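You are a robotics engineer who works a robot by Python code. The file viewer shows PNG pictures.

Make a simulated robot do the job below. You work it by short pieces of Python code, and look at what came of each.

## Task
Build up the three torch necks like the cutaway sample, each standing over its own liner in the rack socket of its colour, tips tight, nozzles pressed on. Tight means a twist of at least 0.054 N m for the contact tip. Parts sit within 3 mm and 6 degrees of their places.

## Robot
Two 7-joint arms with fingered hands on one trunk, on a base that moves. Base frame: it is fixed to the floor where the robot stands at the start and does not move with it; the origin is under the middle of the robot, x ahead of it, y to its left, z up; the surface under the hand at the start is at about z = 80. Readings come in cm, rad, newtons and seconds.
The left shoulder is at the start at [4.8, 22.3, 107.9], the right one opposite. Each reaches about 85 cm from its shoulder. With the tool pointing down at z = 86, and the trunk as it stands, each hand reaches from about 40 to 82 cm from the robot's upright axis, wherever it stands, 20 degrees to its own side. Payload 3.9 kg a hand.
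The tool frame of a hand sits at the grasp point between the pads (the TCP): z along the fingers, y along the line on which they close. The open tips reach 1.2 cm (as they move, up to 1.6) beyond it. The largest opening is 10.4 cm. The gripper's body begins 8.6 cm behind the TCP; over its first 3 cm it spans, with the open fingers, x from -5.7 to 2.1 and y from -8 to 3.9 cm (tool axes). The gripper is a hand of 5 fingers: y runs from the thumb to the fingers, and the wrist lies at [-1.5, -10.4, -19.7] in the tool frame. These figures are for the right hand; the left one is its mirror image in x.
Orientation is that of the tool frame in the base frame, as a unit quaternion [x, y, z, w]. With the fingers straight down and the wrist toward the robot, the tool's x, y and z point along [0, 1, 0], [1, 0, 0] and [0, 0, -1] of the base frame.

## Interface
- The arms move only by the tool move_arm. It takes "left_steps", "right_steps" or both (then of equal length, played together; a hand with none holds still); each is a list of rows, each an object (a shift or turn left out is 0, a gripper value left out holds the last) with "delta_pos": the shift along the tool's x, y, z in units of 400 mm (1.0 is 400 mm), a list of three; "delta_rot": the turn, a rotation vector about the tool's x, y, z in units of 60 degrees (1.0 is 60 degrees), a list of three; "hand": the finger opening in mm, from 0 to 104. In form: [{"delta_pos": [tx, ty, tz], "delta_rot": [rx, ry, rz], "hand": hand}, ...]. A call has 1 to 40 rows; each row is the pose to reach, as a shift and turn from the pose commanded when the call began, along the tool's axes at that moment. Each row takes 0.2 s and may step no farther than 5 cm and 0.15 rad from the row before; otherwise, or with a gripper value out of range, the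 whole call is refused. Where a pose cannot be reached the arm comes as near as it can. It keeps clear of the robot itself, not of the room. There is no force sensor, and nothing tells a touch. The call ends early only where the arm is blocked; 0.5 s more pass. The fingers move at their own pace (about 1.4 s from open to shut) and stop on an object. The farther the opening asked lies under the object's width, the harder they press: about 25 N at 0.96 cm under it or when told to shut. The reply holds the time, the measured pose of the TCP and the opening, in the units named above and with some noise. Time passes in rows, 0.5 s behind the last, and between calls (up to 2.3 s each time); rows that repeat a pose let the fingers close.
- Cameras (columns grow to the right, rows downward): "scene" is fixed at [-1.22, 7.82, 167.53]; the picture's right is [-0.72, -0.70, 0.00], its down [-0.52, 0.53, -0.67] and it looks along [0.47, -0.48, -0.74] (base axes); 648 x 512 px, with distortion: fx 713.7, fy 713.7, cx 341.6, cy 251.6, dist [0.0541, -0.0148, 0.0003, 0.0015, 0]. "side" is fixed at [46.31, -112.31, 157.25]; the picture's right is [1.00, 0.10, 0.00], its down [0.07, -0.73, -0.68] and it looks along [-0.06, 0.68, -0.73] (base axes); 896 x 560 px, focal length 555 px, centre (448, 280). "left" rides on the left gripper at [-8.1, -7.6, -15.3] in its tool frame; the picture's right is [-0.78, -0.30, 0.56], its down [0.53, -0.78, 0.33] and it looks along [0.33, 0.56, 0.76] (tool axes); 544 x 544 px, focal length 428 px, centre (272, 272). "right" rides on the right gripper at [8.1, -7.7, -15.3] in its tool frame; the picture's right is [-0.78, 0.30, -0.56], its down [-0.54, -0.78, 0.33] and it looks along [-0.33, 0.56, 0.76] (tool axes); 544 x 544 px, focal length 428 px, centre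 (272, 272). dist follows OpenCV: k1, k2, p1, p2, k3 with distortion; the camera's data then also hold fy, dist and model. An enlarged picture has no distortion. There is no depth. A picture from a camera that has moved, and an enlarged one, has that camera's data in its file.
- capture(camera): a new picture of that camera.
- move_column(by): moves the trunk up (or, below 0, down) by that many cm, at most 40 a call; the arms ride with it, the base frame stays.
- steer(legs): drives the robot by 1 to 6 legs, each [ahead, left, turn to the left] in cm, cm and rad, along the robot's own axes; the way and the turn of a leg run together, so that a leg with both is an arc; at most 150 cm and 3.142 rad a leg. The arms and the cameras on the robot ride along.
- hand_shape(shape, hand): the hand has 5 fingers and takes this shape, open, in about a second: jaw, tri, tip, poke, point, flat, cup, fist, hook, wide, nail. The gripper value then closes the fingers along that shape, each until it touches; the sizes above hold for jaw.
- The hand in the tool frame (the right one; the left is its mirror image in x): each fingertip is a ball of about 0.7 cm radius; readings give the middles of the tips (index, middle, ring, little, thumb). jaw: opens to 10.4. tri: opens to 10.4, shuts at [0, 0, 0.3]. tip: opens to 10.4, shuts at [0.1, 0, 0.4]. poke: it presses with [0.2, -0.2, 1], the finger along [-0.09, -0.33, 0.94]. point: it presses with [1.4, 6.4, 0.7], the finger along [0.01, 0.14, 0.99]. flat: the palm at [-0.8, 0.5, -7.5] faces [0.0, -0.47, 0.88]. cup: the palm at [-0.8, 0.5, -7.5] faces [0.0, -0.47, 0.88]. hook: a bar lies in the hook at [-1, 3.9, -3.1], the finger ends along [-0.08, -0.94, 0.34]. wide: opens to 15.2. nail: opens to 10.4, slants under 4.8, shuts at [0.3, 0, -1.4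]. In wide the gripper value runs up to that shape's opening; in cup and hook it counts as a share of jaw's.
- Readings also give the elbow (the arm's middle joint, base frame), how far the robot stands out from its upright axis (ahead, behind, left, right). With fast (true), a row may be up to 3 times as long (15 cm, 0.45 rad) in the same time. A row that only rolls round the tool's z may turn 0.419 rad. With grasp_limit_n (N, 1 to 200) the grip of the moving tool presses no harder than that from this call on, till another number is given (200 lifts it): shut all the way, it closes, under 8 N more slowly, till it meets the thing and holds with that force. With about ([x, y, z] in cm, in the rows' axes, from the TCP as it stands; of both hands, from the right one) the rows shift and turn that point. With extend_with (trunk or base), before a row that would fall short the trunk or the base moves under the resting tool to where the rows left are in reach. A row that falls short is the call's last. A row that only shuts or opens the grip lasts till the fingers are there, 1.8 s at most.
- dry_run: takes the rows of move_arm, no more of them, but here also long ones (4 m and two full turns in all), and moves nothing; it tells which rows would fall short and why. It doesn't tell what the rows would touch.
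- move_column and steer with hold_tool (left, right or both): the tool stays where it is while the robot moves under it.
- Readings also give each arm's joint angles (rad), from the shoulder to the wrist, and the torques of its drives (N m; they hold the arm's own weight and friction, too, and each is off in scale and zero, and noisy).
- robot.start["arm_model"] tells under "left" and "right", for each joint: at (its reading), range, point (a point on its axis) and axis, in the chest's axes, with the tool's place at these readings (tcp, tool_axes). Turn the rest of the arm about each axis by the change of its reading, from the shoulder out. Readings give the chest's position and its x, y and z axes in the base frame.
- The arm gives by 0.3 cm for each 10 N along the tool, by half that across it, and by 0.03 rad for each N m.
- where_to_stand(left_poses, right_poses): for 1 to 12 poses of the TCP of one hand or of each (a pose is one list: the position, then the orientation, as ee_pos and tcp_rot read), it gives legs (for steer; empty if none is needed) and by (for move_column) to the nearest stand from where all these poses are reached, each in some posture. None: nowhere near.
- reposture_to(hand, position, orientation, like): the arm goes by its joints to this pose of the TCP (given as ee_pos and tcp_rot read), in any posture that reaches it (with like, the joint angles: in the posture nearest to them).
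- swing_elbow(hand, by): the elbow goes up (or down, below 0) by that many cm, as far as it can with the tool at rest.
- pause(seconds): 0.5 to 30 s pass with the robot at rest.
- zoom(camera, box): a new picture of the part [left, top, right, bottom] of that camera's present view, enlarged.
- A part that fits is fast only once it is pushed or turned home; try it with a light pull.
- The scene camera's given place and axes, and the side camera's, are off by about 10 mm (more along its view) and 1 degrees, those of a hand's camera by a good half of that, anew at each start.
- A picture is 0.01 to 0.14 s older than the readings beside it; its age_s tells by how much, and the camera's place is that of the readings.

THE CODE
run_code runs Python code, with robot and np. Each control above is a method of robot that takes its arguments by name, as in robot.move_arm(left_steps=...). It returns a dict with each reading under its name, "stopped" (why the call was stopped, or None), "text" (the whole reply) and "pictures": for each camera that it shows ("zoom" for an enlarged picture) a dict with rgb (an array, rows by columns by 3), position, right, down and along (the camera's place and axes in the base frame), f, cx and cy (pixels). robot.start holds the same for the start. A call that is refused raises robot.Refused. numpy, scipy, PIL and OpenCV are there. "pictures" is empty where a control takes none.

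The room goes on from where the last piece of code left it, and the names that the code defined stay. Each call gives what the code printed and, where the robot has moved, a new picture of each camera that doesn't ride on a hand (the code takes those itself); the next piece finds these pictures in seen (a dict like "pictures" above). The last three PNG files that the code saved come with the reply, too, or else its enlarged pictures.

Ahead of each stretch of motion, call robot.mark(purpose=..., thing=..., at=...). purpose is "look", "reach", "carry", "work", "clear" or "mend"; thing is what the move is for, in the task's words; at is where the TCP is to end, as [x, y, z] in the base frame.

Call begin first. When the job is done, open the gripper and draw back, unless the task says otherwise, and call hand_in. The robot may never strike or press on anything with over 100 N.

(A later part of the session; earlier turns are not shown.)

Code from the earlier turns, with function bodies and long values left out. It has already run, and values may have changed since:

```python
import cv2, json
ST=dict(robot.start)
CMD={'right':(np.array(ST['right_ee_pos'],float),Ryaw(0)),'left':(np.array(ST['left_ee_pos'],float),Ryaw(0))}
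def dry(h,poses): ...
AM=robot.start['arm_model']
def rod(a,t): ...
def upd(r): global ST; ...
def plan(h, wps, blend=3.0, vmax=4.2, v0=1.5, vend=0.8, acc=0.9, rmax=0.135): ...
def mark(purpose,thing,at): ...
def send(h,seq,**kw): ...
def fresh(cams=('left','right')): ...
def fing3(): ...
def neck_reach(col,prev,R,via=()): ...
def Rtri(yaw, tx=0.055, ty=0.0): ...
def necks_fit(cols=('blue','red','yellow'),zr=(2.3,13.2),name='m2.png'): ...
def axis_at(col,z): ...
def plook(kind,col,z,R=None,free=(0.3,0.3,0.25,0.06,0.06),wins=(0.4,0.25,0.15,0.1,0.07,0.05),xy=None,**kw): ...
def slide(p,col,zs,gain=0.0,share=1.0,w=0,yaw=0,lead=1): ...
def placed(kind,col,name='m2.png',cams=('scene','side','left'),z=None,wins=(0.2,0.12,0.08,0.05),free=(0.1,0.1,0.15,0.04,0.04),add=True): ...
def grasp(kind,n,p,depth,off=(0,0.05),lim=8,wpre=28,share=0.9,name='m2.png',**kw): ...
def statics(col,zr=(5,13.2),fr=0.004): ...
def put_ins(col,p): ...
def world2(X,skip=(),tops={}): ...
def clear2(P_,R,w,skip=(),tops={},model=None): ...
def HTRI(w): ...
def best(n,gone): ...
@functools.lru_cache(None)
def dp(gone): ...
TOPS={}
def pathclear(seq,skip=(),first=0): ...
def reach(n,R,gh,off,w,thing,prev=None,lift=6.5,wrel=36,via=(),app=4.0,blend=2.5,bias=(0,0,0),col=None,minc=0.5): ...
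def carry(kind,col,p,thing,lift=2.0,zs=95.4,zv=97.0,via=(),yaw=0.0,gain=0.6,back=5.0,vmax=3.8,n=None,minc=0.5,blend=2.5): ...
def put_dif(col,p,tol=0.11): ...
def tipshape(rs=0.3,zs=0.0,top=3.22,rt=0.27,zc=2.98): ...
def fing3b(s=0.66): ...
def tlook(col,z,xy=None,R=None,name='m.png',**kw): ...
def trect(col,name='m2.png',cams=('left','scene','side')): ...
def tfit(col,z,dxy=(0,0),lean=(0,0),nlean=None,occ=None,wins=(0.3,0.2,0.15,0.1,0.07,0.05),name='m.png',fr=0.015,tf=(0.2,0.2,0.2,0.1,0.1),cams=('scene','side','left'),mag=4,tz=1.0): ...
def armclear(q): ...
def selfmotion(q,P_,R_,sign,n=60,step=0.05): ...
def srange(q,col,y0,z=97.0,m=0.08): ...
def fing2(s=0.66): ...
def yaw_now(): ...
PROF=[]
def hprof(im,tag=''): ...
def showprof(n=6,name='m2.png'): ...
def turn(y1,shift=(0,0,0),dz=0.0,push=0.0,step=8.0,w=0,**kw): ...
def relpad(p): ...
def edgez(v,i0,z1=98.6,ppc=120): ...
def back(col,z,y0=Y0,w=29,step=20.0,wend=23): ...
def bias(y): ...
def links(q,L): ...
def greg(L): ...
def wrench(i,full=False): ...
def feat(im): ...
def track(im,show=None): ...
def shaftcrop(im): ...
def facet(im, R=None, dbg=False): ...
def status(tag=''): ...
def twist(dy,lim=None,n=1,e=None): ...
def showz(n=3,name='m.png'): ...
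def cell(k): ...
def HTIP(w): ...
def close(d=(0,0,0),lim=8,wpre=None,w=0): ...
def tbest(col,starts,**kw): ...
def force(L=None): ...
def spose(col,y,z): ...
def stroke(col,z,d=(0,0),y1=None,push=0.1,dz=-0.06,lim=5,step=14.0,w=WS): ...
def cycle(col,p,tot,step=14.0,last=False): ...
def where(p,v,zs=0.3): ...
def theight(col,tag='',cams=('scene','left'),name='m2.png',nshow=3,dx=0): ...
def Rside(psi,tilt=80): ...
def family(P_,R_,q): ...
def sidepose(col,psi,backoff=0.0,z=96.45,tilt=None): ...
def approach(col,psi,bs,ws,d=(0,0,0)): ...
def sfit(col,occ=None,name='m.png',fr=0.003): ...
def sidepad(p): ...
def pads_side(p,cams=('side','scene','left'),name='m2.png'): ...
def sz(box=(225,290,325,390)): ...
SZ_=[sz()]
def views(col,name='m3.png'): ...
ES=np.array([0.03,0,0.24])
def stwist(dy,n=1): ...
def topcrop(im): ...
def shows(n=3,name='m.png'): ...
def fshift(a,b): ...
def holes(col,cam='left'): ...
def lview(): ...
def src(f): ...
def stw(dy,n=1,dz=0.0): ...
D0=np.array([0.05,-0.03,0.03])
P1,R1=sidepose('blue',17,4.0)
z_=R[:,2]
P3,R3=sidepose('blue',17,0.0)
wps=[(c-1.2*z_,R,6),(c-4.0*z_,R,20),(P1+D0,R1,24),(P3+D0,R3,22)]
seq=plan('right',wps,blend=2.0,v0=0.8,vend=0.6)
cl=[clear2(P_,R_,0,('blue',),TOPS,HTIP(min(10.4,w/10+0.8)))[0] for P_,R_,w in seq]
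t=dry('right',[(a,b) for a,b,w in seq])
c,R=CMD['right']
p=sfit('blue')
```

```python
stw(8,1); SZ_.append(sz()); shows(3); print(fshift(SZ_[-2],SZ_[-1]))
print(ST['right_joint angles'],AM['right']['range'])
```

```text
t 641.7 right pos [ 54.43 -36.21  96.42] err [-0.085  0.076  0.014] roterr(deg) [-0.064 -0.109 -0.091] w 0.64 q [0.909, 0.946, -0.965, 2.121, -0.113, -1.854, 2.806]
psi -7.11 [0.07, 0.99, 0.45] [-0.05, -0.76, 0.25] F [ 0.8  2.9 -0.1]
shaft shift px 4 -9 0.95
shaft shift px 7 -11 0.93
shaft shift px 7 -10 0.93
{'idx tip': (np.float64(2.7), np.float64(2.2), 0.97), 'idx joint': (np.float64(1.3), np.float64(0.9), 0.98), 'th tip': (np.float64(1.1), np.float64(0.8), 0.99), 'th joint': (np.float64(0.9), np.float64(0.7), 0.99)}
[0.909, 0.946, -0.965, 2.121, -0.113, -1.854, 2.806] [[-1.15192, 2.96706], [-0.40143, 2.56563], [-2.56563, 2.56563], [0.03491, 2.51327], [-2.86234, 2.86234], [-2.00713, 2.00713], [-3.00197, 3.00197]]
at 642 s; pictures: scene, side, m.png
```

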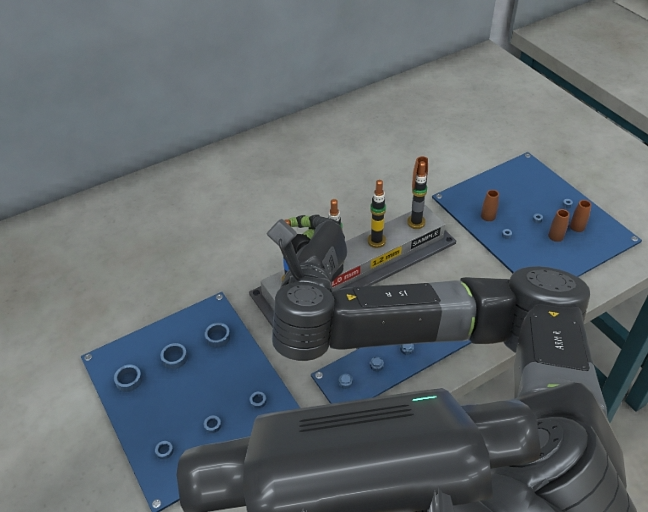

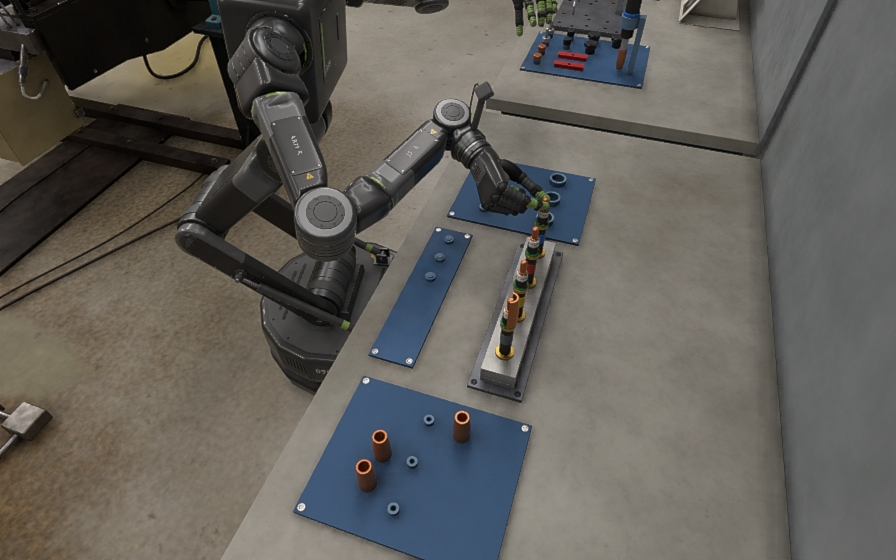

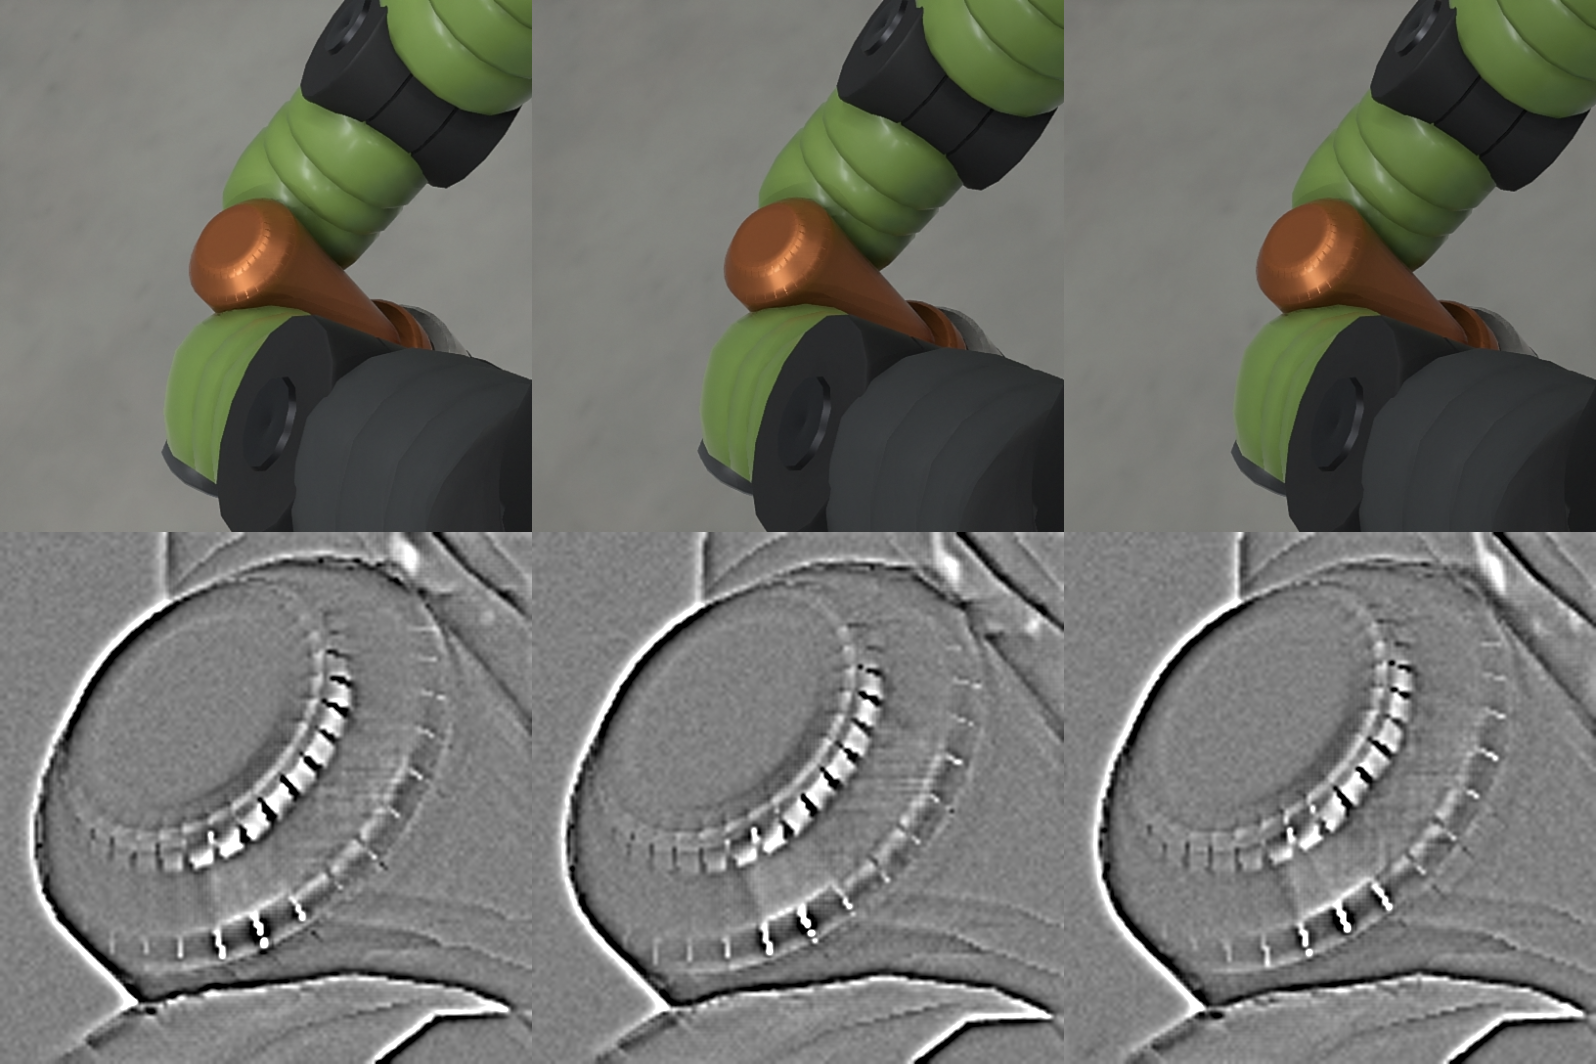

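```python
stw(5,1); SZ_.append(sz())
upd(robot.pause(seconds=2)); fresh(); SZ_.append(sz()); shows(3); print(fshift(SZ_[-3],SZ_[-2]),fshift(SZ_[-2],SZ_[-1]),force().round(1))
```

```text
t 642.4 right pos [ 54.49 -36.22  96.47] err [-0.029  0.046  0.064] roterr(deg) [ 0.083 -0.124  0.156] w 0.59 q [0.888, 0.864, -0.918, 2.082, -0.176, -1.946, 2.768]
psi -11.8 [0.07, 0.99, 0.45] [-0.05, -0.76, 0.25] F [ 2.4  1.  -0.6]
shaft shift px 7 -10 0.93
shaft shift px 8 -11 0.93
shaft shift px 6 -11 0.92
{'idx tip': (np.float64(1.1), np.float64(-0.1), 0.99), 'idx joint': (np.float64(0.3), np.float64(-0.5), 0.98), 'th tip': (np.float64(1.0), np.float64(-0.7), 1.0), 'th joint': (np.float64(1.0), np.float64(-0.7), 0.99)} {'idx tip': (np.float64(-0.7), np.float64(-0.1), 0.99), 'idx joint': (np.float64(-0.2), np.float64(0.4), 0.98), 'th tip': (np.float64(-4.1), np.float64(-0.0), 0.99), 'th joint': (np.float64(-3.3), np.float64(-1.1), 0.98)} [ 1.   1.6 -0.6]
at 644 s; pictures: scene, side, m.png
```

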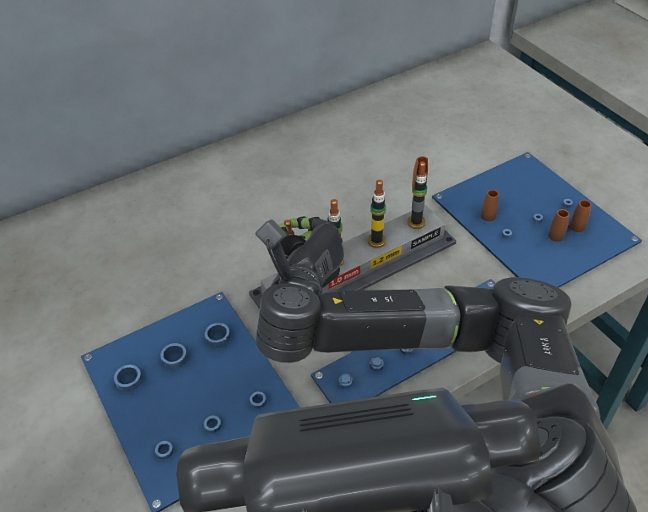

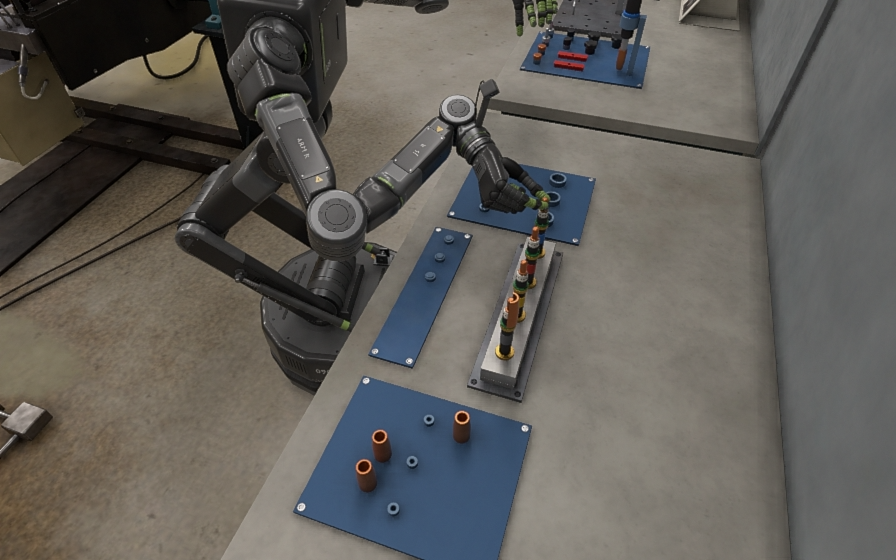

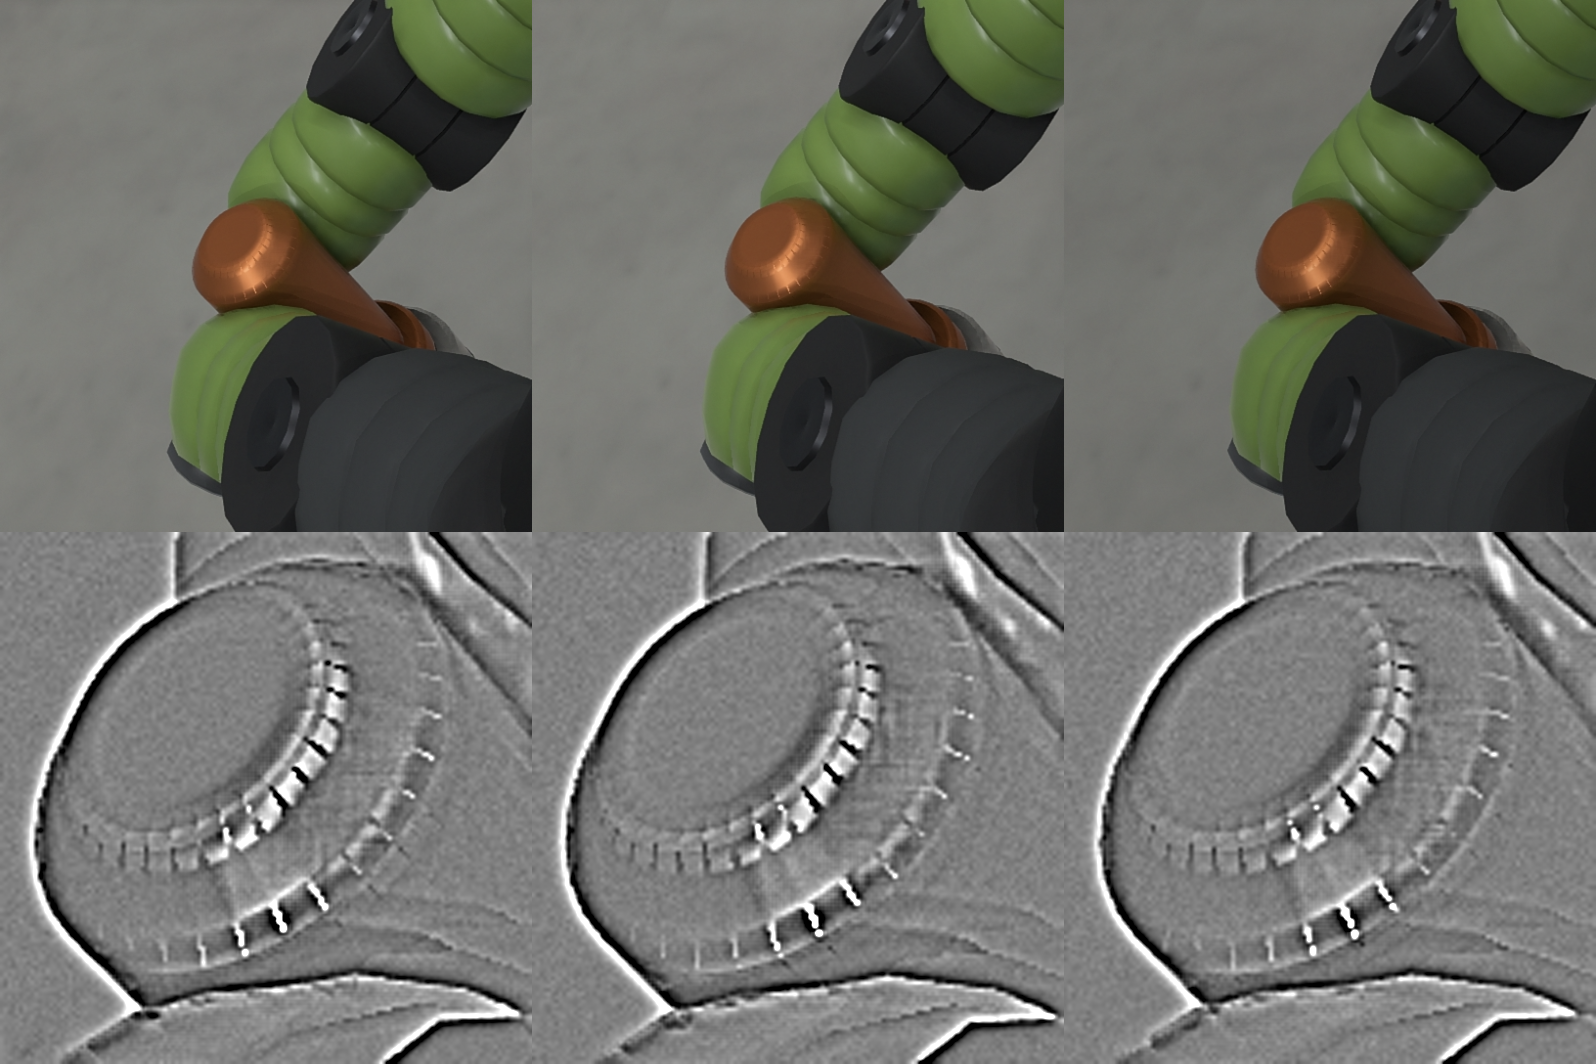

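```python
def swingback(dy,w=15,d=(0,0,0)):
    c,R=CMD['right']; A=c+R@ES; n=int(np.ceil(dy/8.3)); seq=[(c,R,w)]; d=np.array(d,float)
    for i in range(n):
        R_=rod([0,0,1],np.radians(dy*(i+1)/n))@R; seq.append((A-R_@ES+d*(i+1)/n,R_,w))
    return seq
seq=swingback(32,d=(0.0,-0.04,0.12))
print([clear2(P_,R_,0,('blue',),TOPS,HTIP(w/10+0.5))[0] for P_,R_,w in seq])
t=dry('right',[(a,b) for a,b,w in seq]); assert 'fall short' not in t
mark('work','contact tip',seq[-1][0])
send('right',seq); fresh()
p=sfit('blue'); d=pads_side(p)
```

```text
[(3.48, 'red', 2), (2.82, 'red', 2), (2.23, 'red', 2), (1.77, 'red', 2), (1.5, 'red', 2)]
t 646.5 right pos [ 54.54 -36.46  96.46] err [ 0.012 -0.025 -0.066] roterr(deg) [-0.087 -0.493  0.031] w 1.54 q [0.578, 1.257, -0.663, 2.189, 0.026, -1.152, 2.726]
tip C [ 54.752 -36.365  94.274] lean(deg) [-0.38 -0.21] yaw -0.0 sd [0.015 0.015 0.009 0.006 0.006]
neck C [ 54.717 -36.283  82.006] lean(deg) [ 0.19 -0.45] yaw 0.0 sd [0. 0.]
    ri0:57/98 ri1:12/217 ri2:2/65 ri3:14/63 ri4:35/68 ri5:61/100 sc0:51/89 sc1:209/243 sc2:75/87 sc3:48/51 sc4:3/20 sc5:48/88 si0:27/72 si1:120/247 si2:81/106 si3:76/103 si4:20/36 si5:23/67 le0:37/80 le1:208/263 le2:89/107 le3:91/110 le4:81/103 le5:38/75 {'left': [-0.07, -0.02, 0.11], 'right': [-0.27, 0.25, 0.42]} sd [0.017 0.066 0.023 0.069 0.021 0.079]
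axis at pads [0.44 0.24] axis [ 0.927  0.006 -0.375] base depth 1.43 true-cmd [-0.29  0.13  0.46]
neck top pushed [-0.    -0.049  0.001] tip in neck [-0.006  0.015] h 94.273 rel lean [-0.6  0.2]
shaft minus pad middle: ahead -0.172 across -0.116 height 2.16 pads [-0.04  1.44  0.37] [-0.19 -1.32  0.28] [{'right': 0.79, 'side': 0.66, 'scene': 0.68, 'left': 0.54}, {'right': 0.73, 'side': 0.27, 'scene': 0.68, 'left': 0.42}]
at 647 s; pictures: scene, side, m.png, m2.png
```

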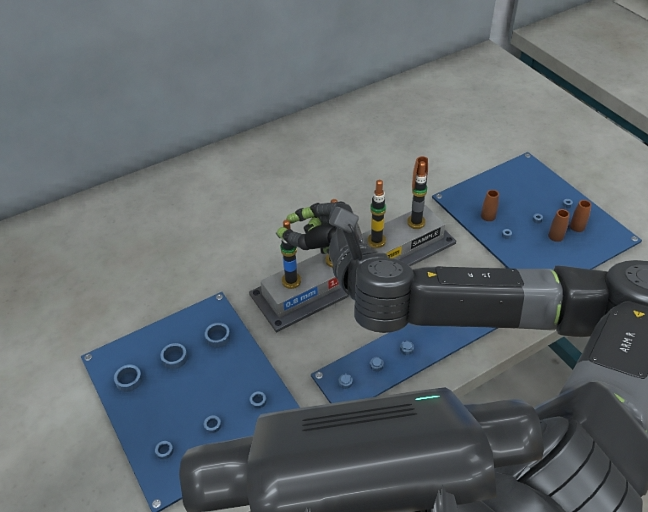

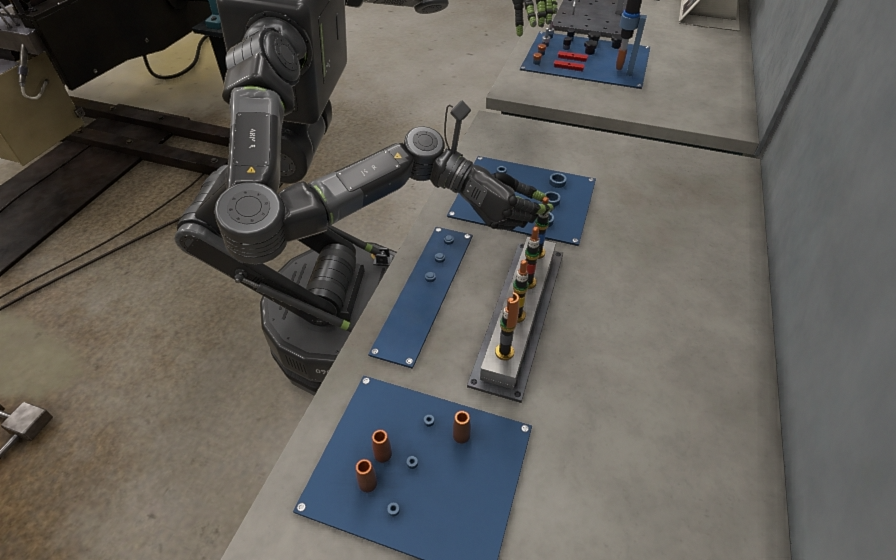

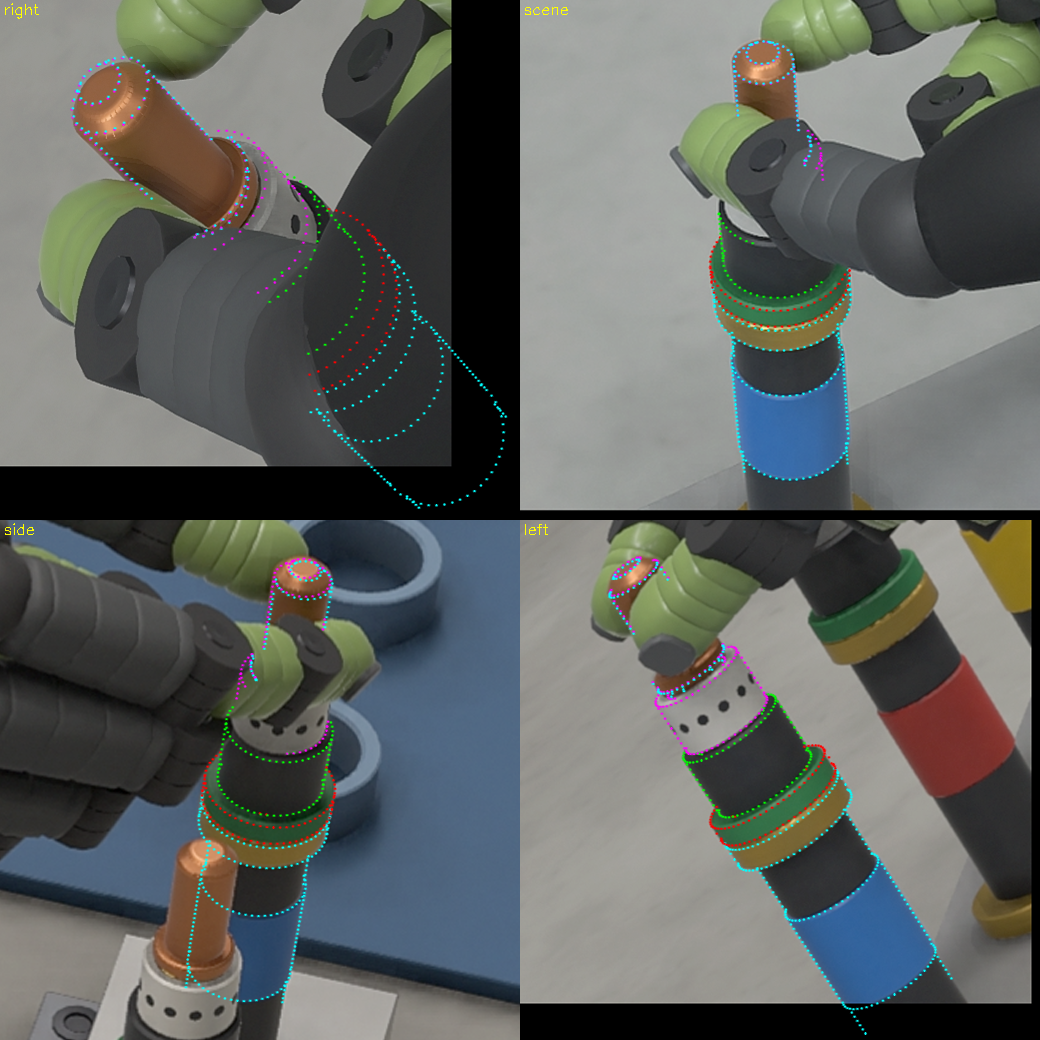

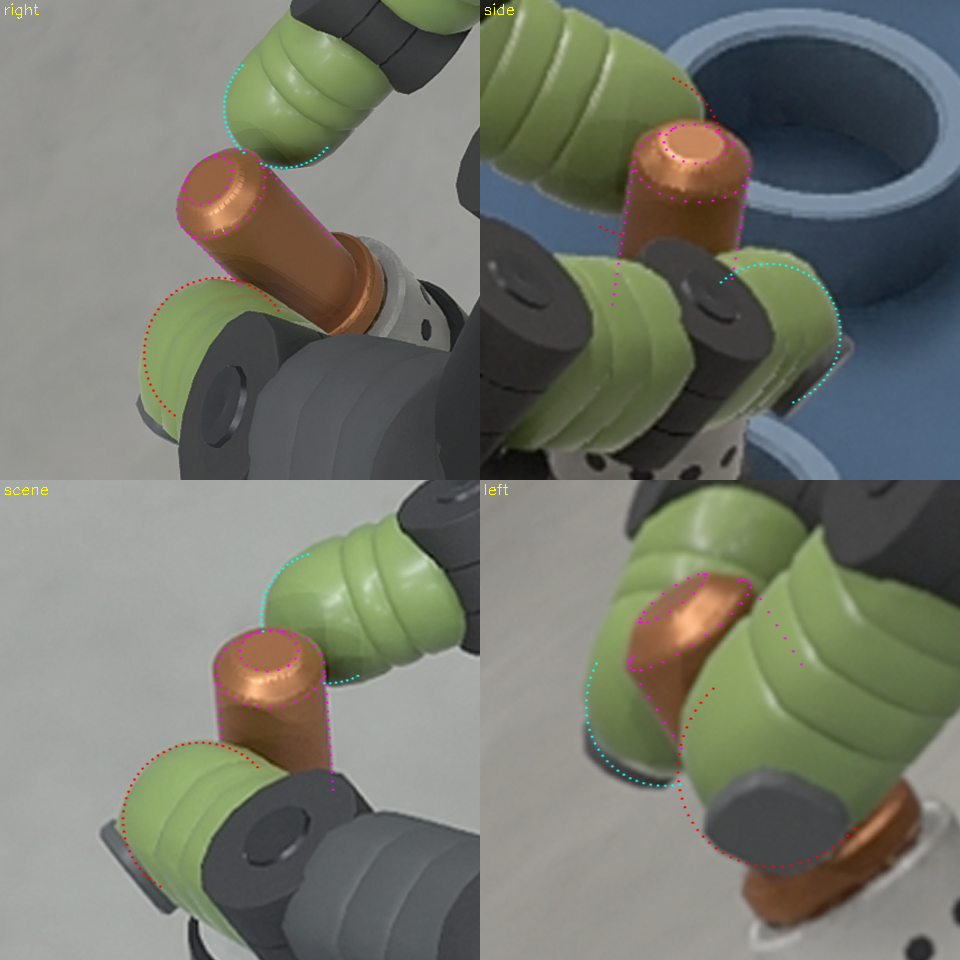

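```python
close((0,0,0),25); SZ_.append(sz()); i0=len(SZ_)-1
stw(16,2,-0.12); SZ_.append(sz())
stw(8,1); SZ_.append(sz()); shows(3); print(fshift(SZ_[i0],SZ_[-2]),'\n',fshift(SZ_[i0],SZ_[-1]))
```

```text
t 647.5 right pos [ 54.54 -36.49  96.41] err [ 0.012 -0.055 -0.116] roterr(deg) [ 0.011 -0.314 -0.161] w 0.48 q [0.578, 1.257, -0.663, 2.19, 0.026, -1.154, 2.728]
[[0.03, 0.79, 0.37], [-0.79, -0.39, -4.98], [-2.46, -0.69, -5.77], [-3.61, -0.87, -6.42], [-0.01, -1.11, 0.3]]
t 648.4 right pos [ 54.57 -36.38  96.5 ] err [ 0.056 -0.009  0.094] roterr(deg) [ 0.208 -0.2    0.009] w 0.25 q [0.667, 1.012, -0.696, 2.18, -0.103, -1.583, 2.677]
psi 4.09 [0.03, 0.79, 0.37] [-0.1, -1.07, 0.14] F [0.4 1.7 1.4]
t 649.1 right pos [ 54.48 -36.29  96.47] err [-0.034  0.048  0.064] roterr(deg) [ 0.176 -0.149 -0.162] w 0.25 q [0.717, 0.895, -0.724, 2.142, -0.188, -1.765, 2.656]
psi -4.09 [0.1, 0.9, 0.52] [-0.16, -0.86, 0.14] F [2.5 1.4 1. ]
shaft shift px -4 20 0.98
shaft shift px 6 10 0.95
shaft shift px 16 2 0.91
{'idx tip': (np.float64(-1.9), np.float64(-3.0), 0.98), 'idx joint': (np.float64(-3.1), np.float64(-3.3), 0.93), 'th tip': (np.float64(9.1), np.float64(-10.9), 0.9), 'th joint': None} 
 {'idx tip': (np.float64(-1.9), np.float64(-6.2), 0.95), 'idx joint': (np.float64(-3.7), np.float64(-6.2), 0.87), 'th tip': None, 'th joint': None}
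at 649 s; pictures: scene, side, m.png
```

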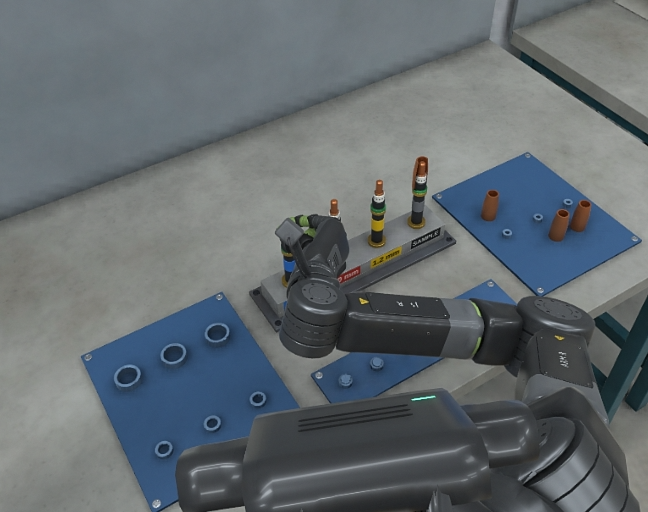

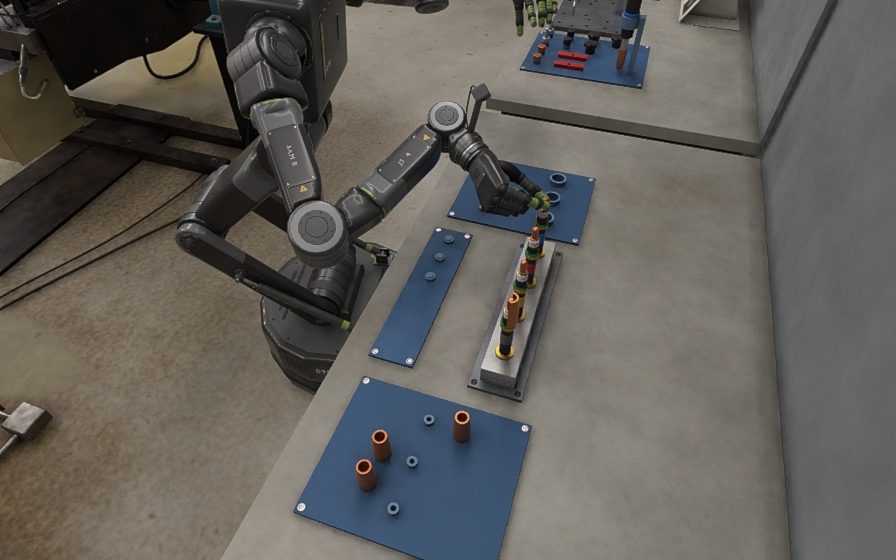

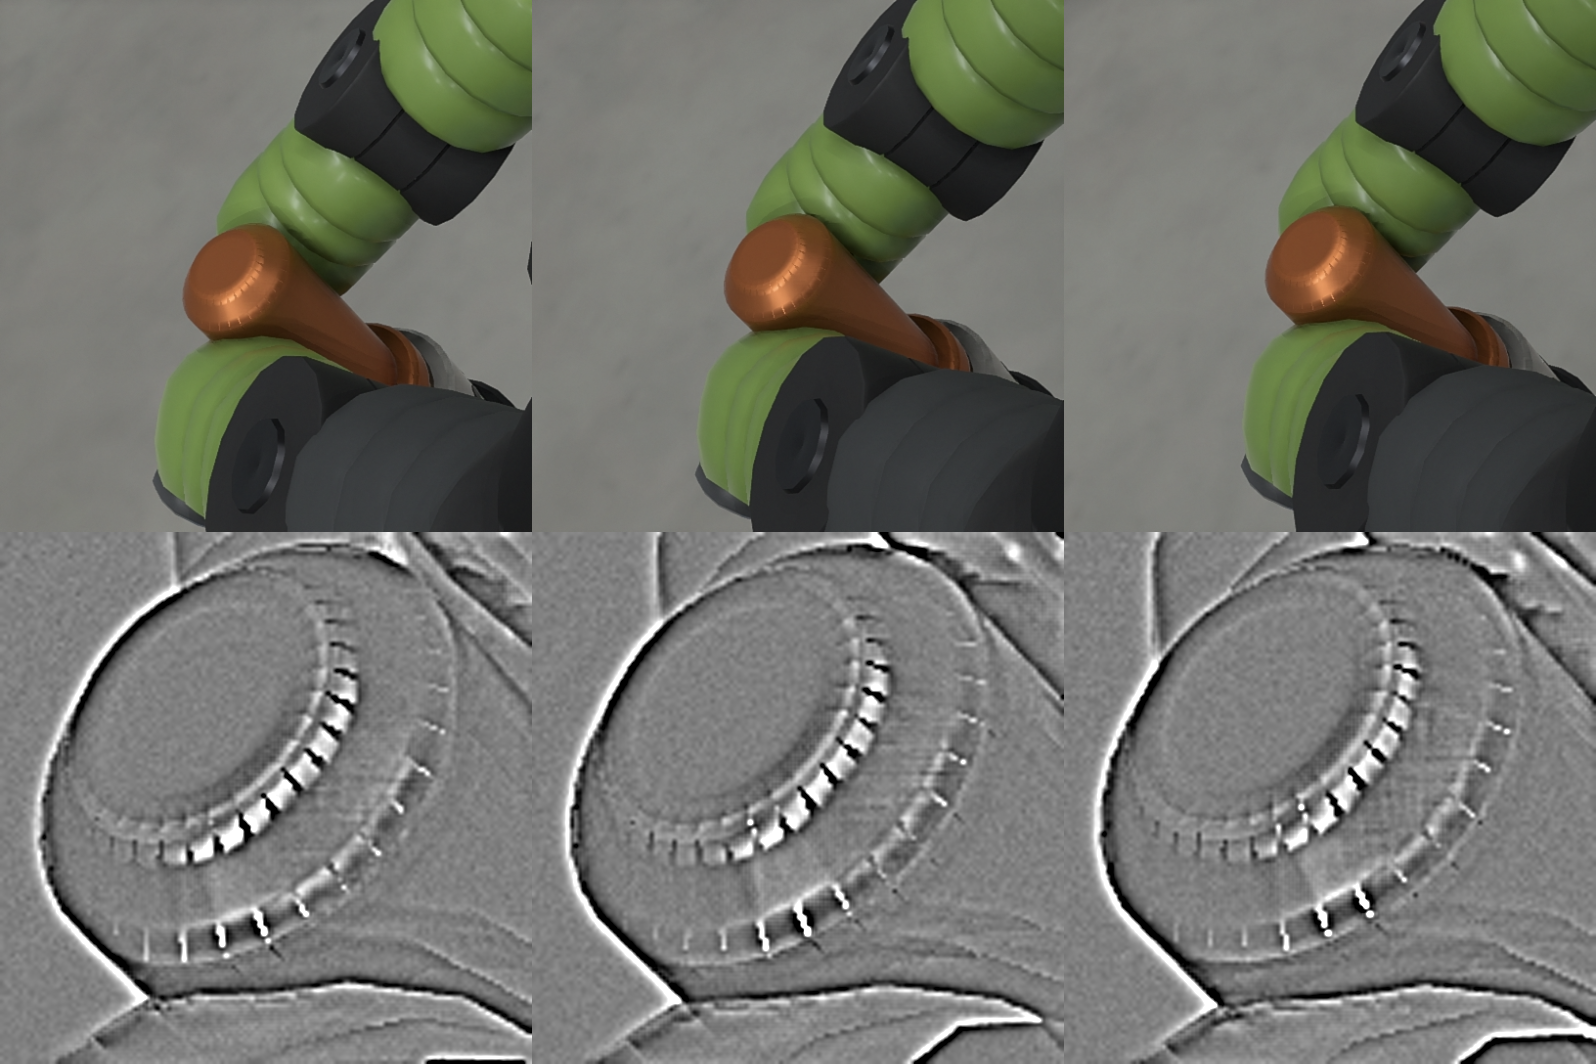

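```python
def fsh(a,b,rng=45):
    out={}
    for n_,(x0,y0,x1,y1) in {'idx':(320,120,400,190),'th':(150,390,240,490),'thj':(240,400,310,485)}.items():
        A_=cv2.copyMakeBorder(feat(a)[...,2],60,60,60,60,cv2.BORDER_REPLICATE); B_=cv2.copyMakeBorder(feat(b)[...,2],60,60,60,60,cv2.BORDER_REPLICATE)
        x0+=60;x1+=60;y0+=60;y1+=60
        m=cv2.matchTemplate(B_[y0-rng:y1+rng,x0-rng:x1+rng],A_[y0:y1,x0:x1],cv2.TM_CCOEFF_NORMED); j,i=np.unravel_index(m.argmax(),m.shape)
        def sub(u,v,w): return 0.5*(u-w)/(u-2*v+w)
        try: out[n_]=(round(float(i-rng+sub(*m[j,i-1:i+2])),1),round(float(j-rng+sub(*m[j-1:j+2,i])),1),round(float(m.max()),2))
        except Exception: out[n_]=None
    return out
print(SZ_[-1].shape)
p=sfit('blue'); d=pads_side(p)
upd(robot.pause(seconds=1)); fresh(); SZ_.append(sz()); shows(3)
for k in (-3,-2,-1): print(fsh(SZ_[i0],SZ_[k]))
print(force().round(1),ST['right_fingertips'])
```

```text
(544, 544, 3)
tip C [ 54.739 -36.335  94.227] lean(deg) [-0.02 -0.08] yaw -0.0 sd [0.02  0.022 0.01  0.007 0.007]
neck C [ 54.717 -36.283  82.006] lean(deg) [-0.2  -0.59] yaw -0.0 sd [0. 0.]
    ri0:17/46 ri1:5/204 ri3:11/47 ri4:28/49 ri5:40/59 sc0:16/48 sc1:149/250 sc2:37/96 sc3:12/65 sc4:6/51 sc5:6/61 si0:19/52 si1:126/259 si2:87/105 si3:82/111 si4:56/78 si5:25/60 le0:32/64 le1:214/259 le2:89/108 le3:87/109 le4:73/100 le5:20/54 {'left': [-0.01, 0.09, 0.06], 'right': [0.22, -0.07, 0.13]} sd [0.017 0.066 0.023 0.073 0.066 0.096]
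axis at pads [-0.62  0.02] axis [ 0.928 -0.002 -0.373] base depth 0.93 true-cmd [0.18 0.02 0.21]
neck top pushed [-0.089 -0.081  0.   ] tip in neck [0.065 0.075] h 94.226 rel lean [0.2 0.5]
shaft minus pad middle: ahead -0.087 across 0.170 height 2.26 pads [0.1  0.87 0.31] [-0.16 -0.87  0.05] [{'right': 0.92, 'side': 0.77, 'scene': 0.15, 'left': 0.2}, {'right': 0.67, 'side': 0.81, 'scene': 0.41, 'left': 0.47}]
shaft shift px 6 10 0.95
shaft shift px 16 2 0.91
shaft shift px 16 2 0.91
{'idx': (-1.9, -3.1, 0.98), 'th': (12.9, -21.2, 0.93), 'thj': (11.9, -20.3, 0.95)}
{'idx': (-2.2, -6.2, 0.96), 'th': (23.0, -23.9, 0.93), 'thj': (21.4, -24.3, 0.88)}
{'idx': (-2.5, -6.1, 0.96), 'th': (22.9, -24.1, 0.93), 'thj': (21.1, -23.8, 0.9)}
[1.7 1.6 0.7] [[0.1, 0.9, 0.52], [-0.86, -0.15, -5.86], [-2.42, -0.42, -6.4], [-3.76, -0.61, -7.1], [-0.16, -0.86, 0.14]]
at 650 s; pictures: scene, side, m2.png, m.png
```

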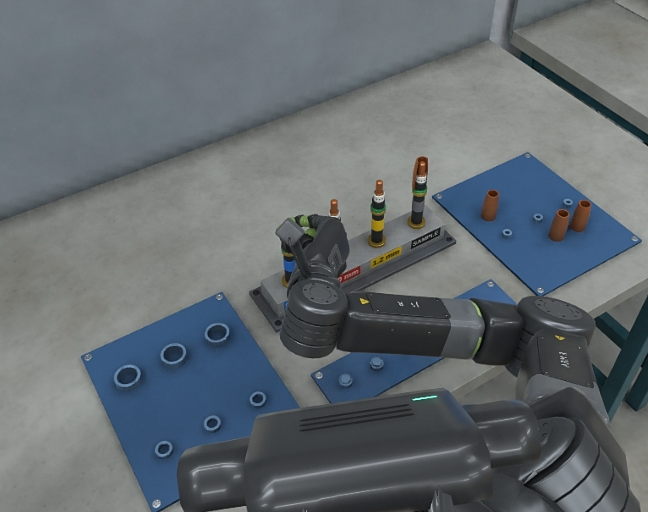

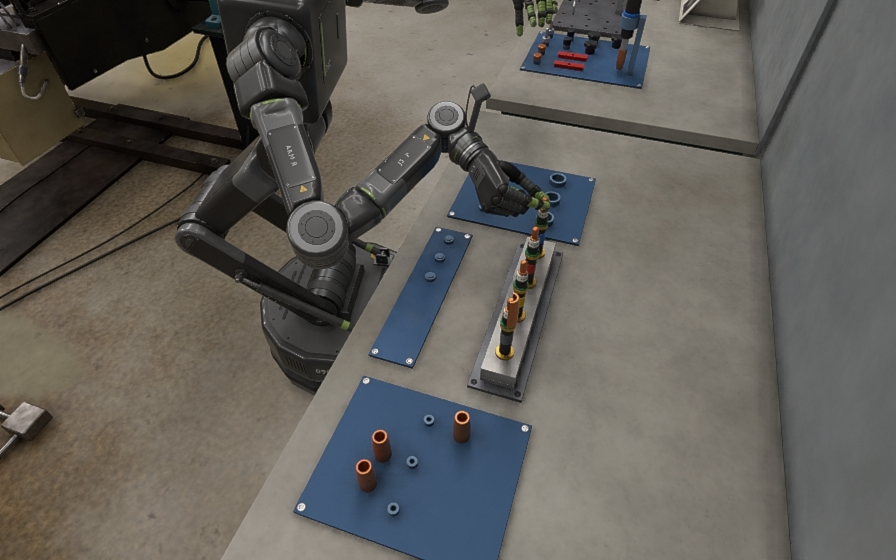

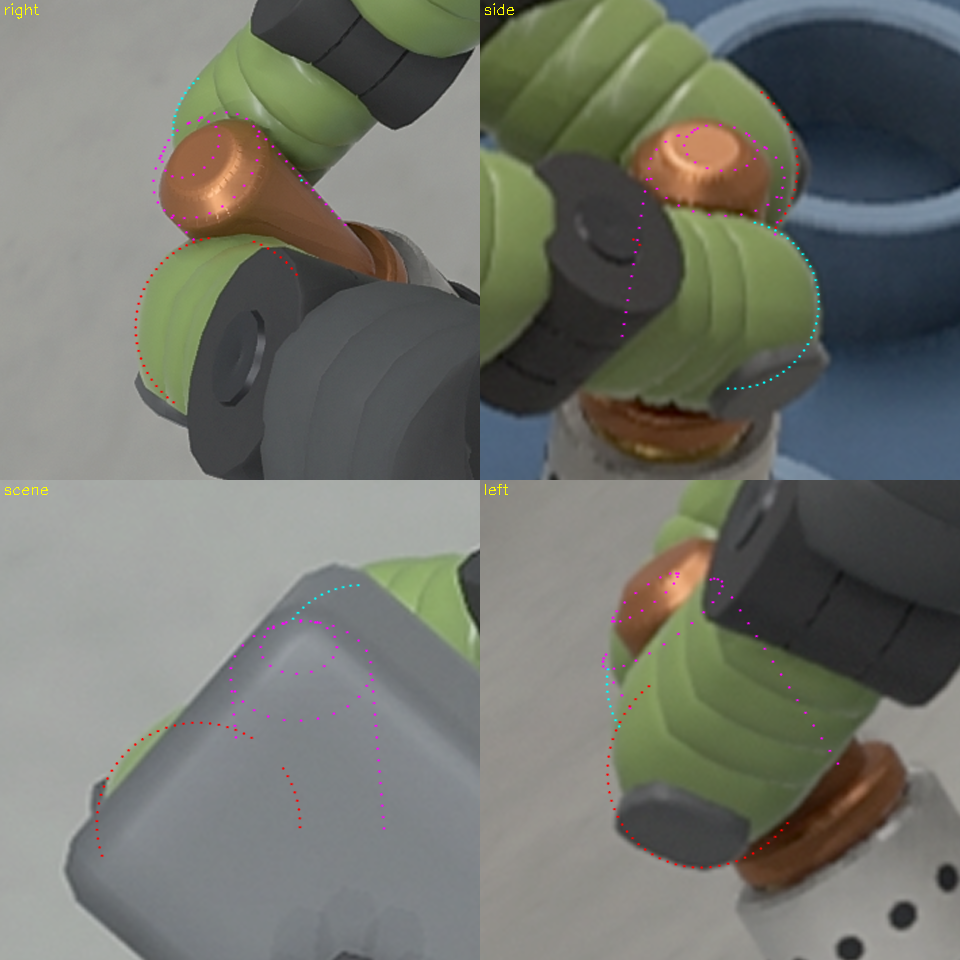

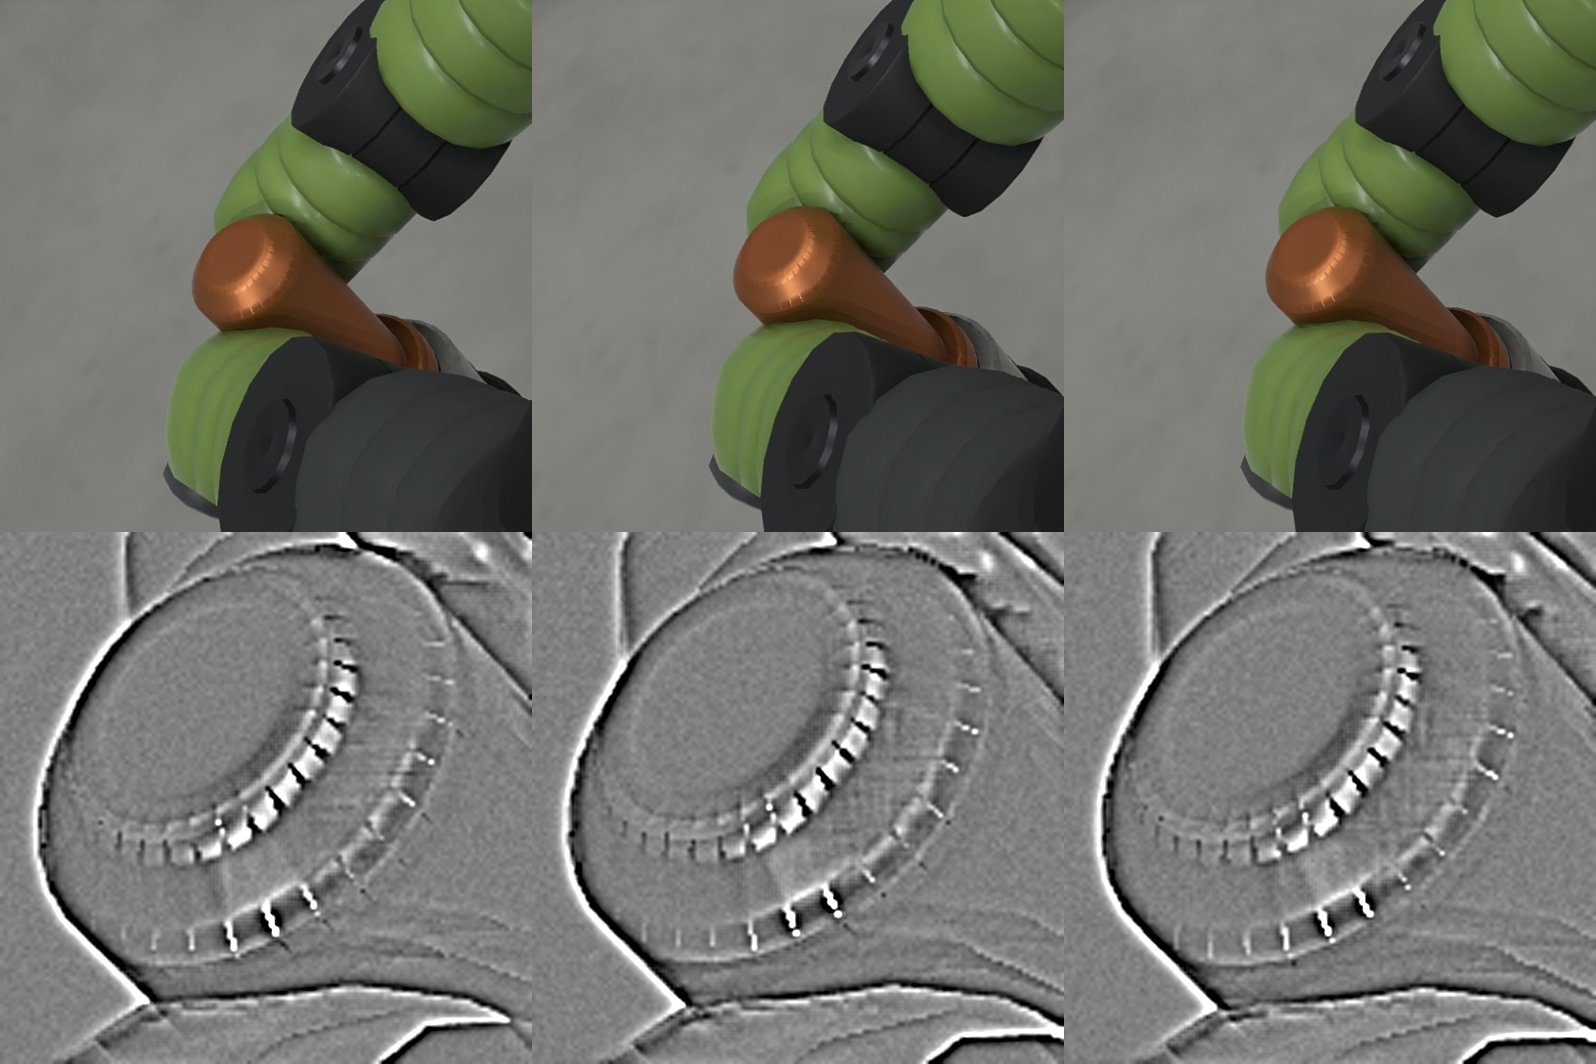

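```python
stw(4,1); SZ_.append(sz()); shows(3)
for k in (-2,-1): print(fsh(SZ_[i0],SZ_[k]))
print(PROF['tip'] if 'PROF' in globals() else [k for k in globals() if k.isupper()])
```

```text
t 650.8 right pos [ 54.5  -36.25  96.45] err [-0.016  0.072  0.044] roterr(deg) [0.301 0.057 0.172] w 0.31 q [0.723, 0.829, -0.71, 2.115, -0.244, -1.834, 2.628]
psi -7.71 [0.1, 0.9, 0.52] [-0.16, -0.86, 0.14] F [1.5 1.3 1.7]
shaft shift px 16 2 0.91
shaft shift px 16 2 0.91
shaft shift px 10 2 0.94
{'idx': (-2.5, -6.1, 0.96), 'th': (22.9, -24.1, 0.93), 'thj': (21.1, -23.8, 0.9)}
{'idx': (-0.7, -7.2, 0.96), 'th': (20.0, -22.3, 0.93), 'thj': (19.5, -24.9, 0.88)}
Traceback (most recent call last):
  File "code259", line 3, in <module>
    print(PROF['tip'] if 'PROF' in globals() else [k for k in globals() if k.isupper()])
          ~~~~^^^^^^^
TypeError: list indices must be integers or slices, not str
at 651 s; pictures: scene, side, m.png
```

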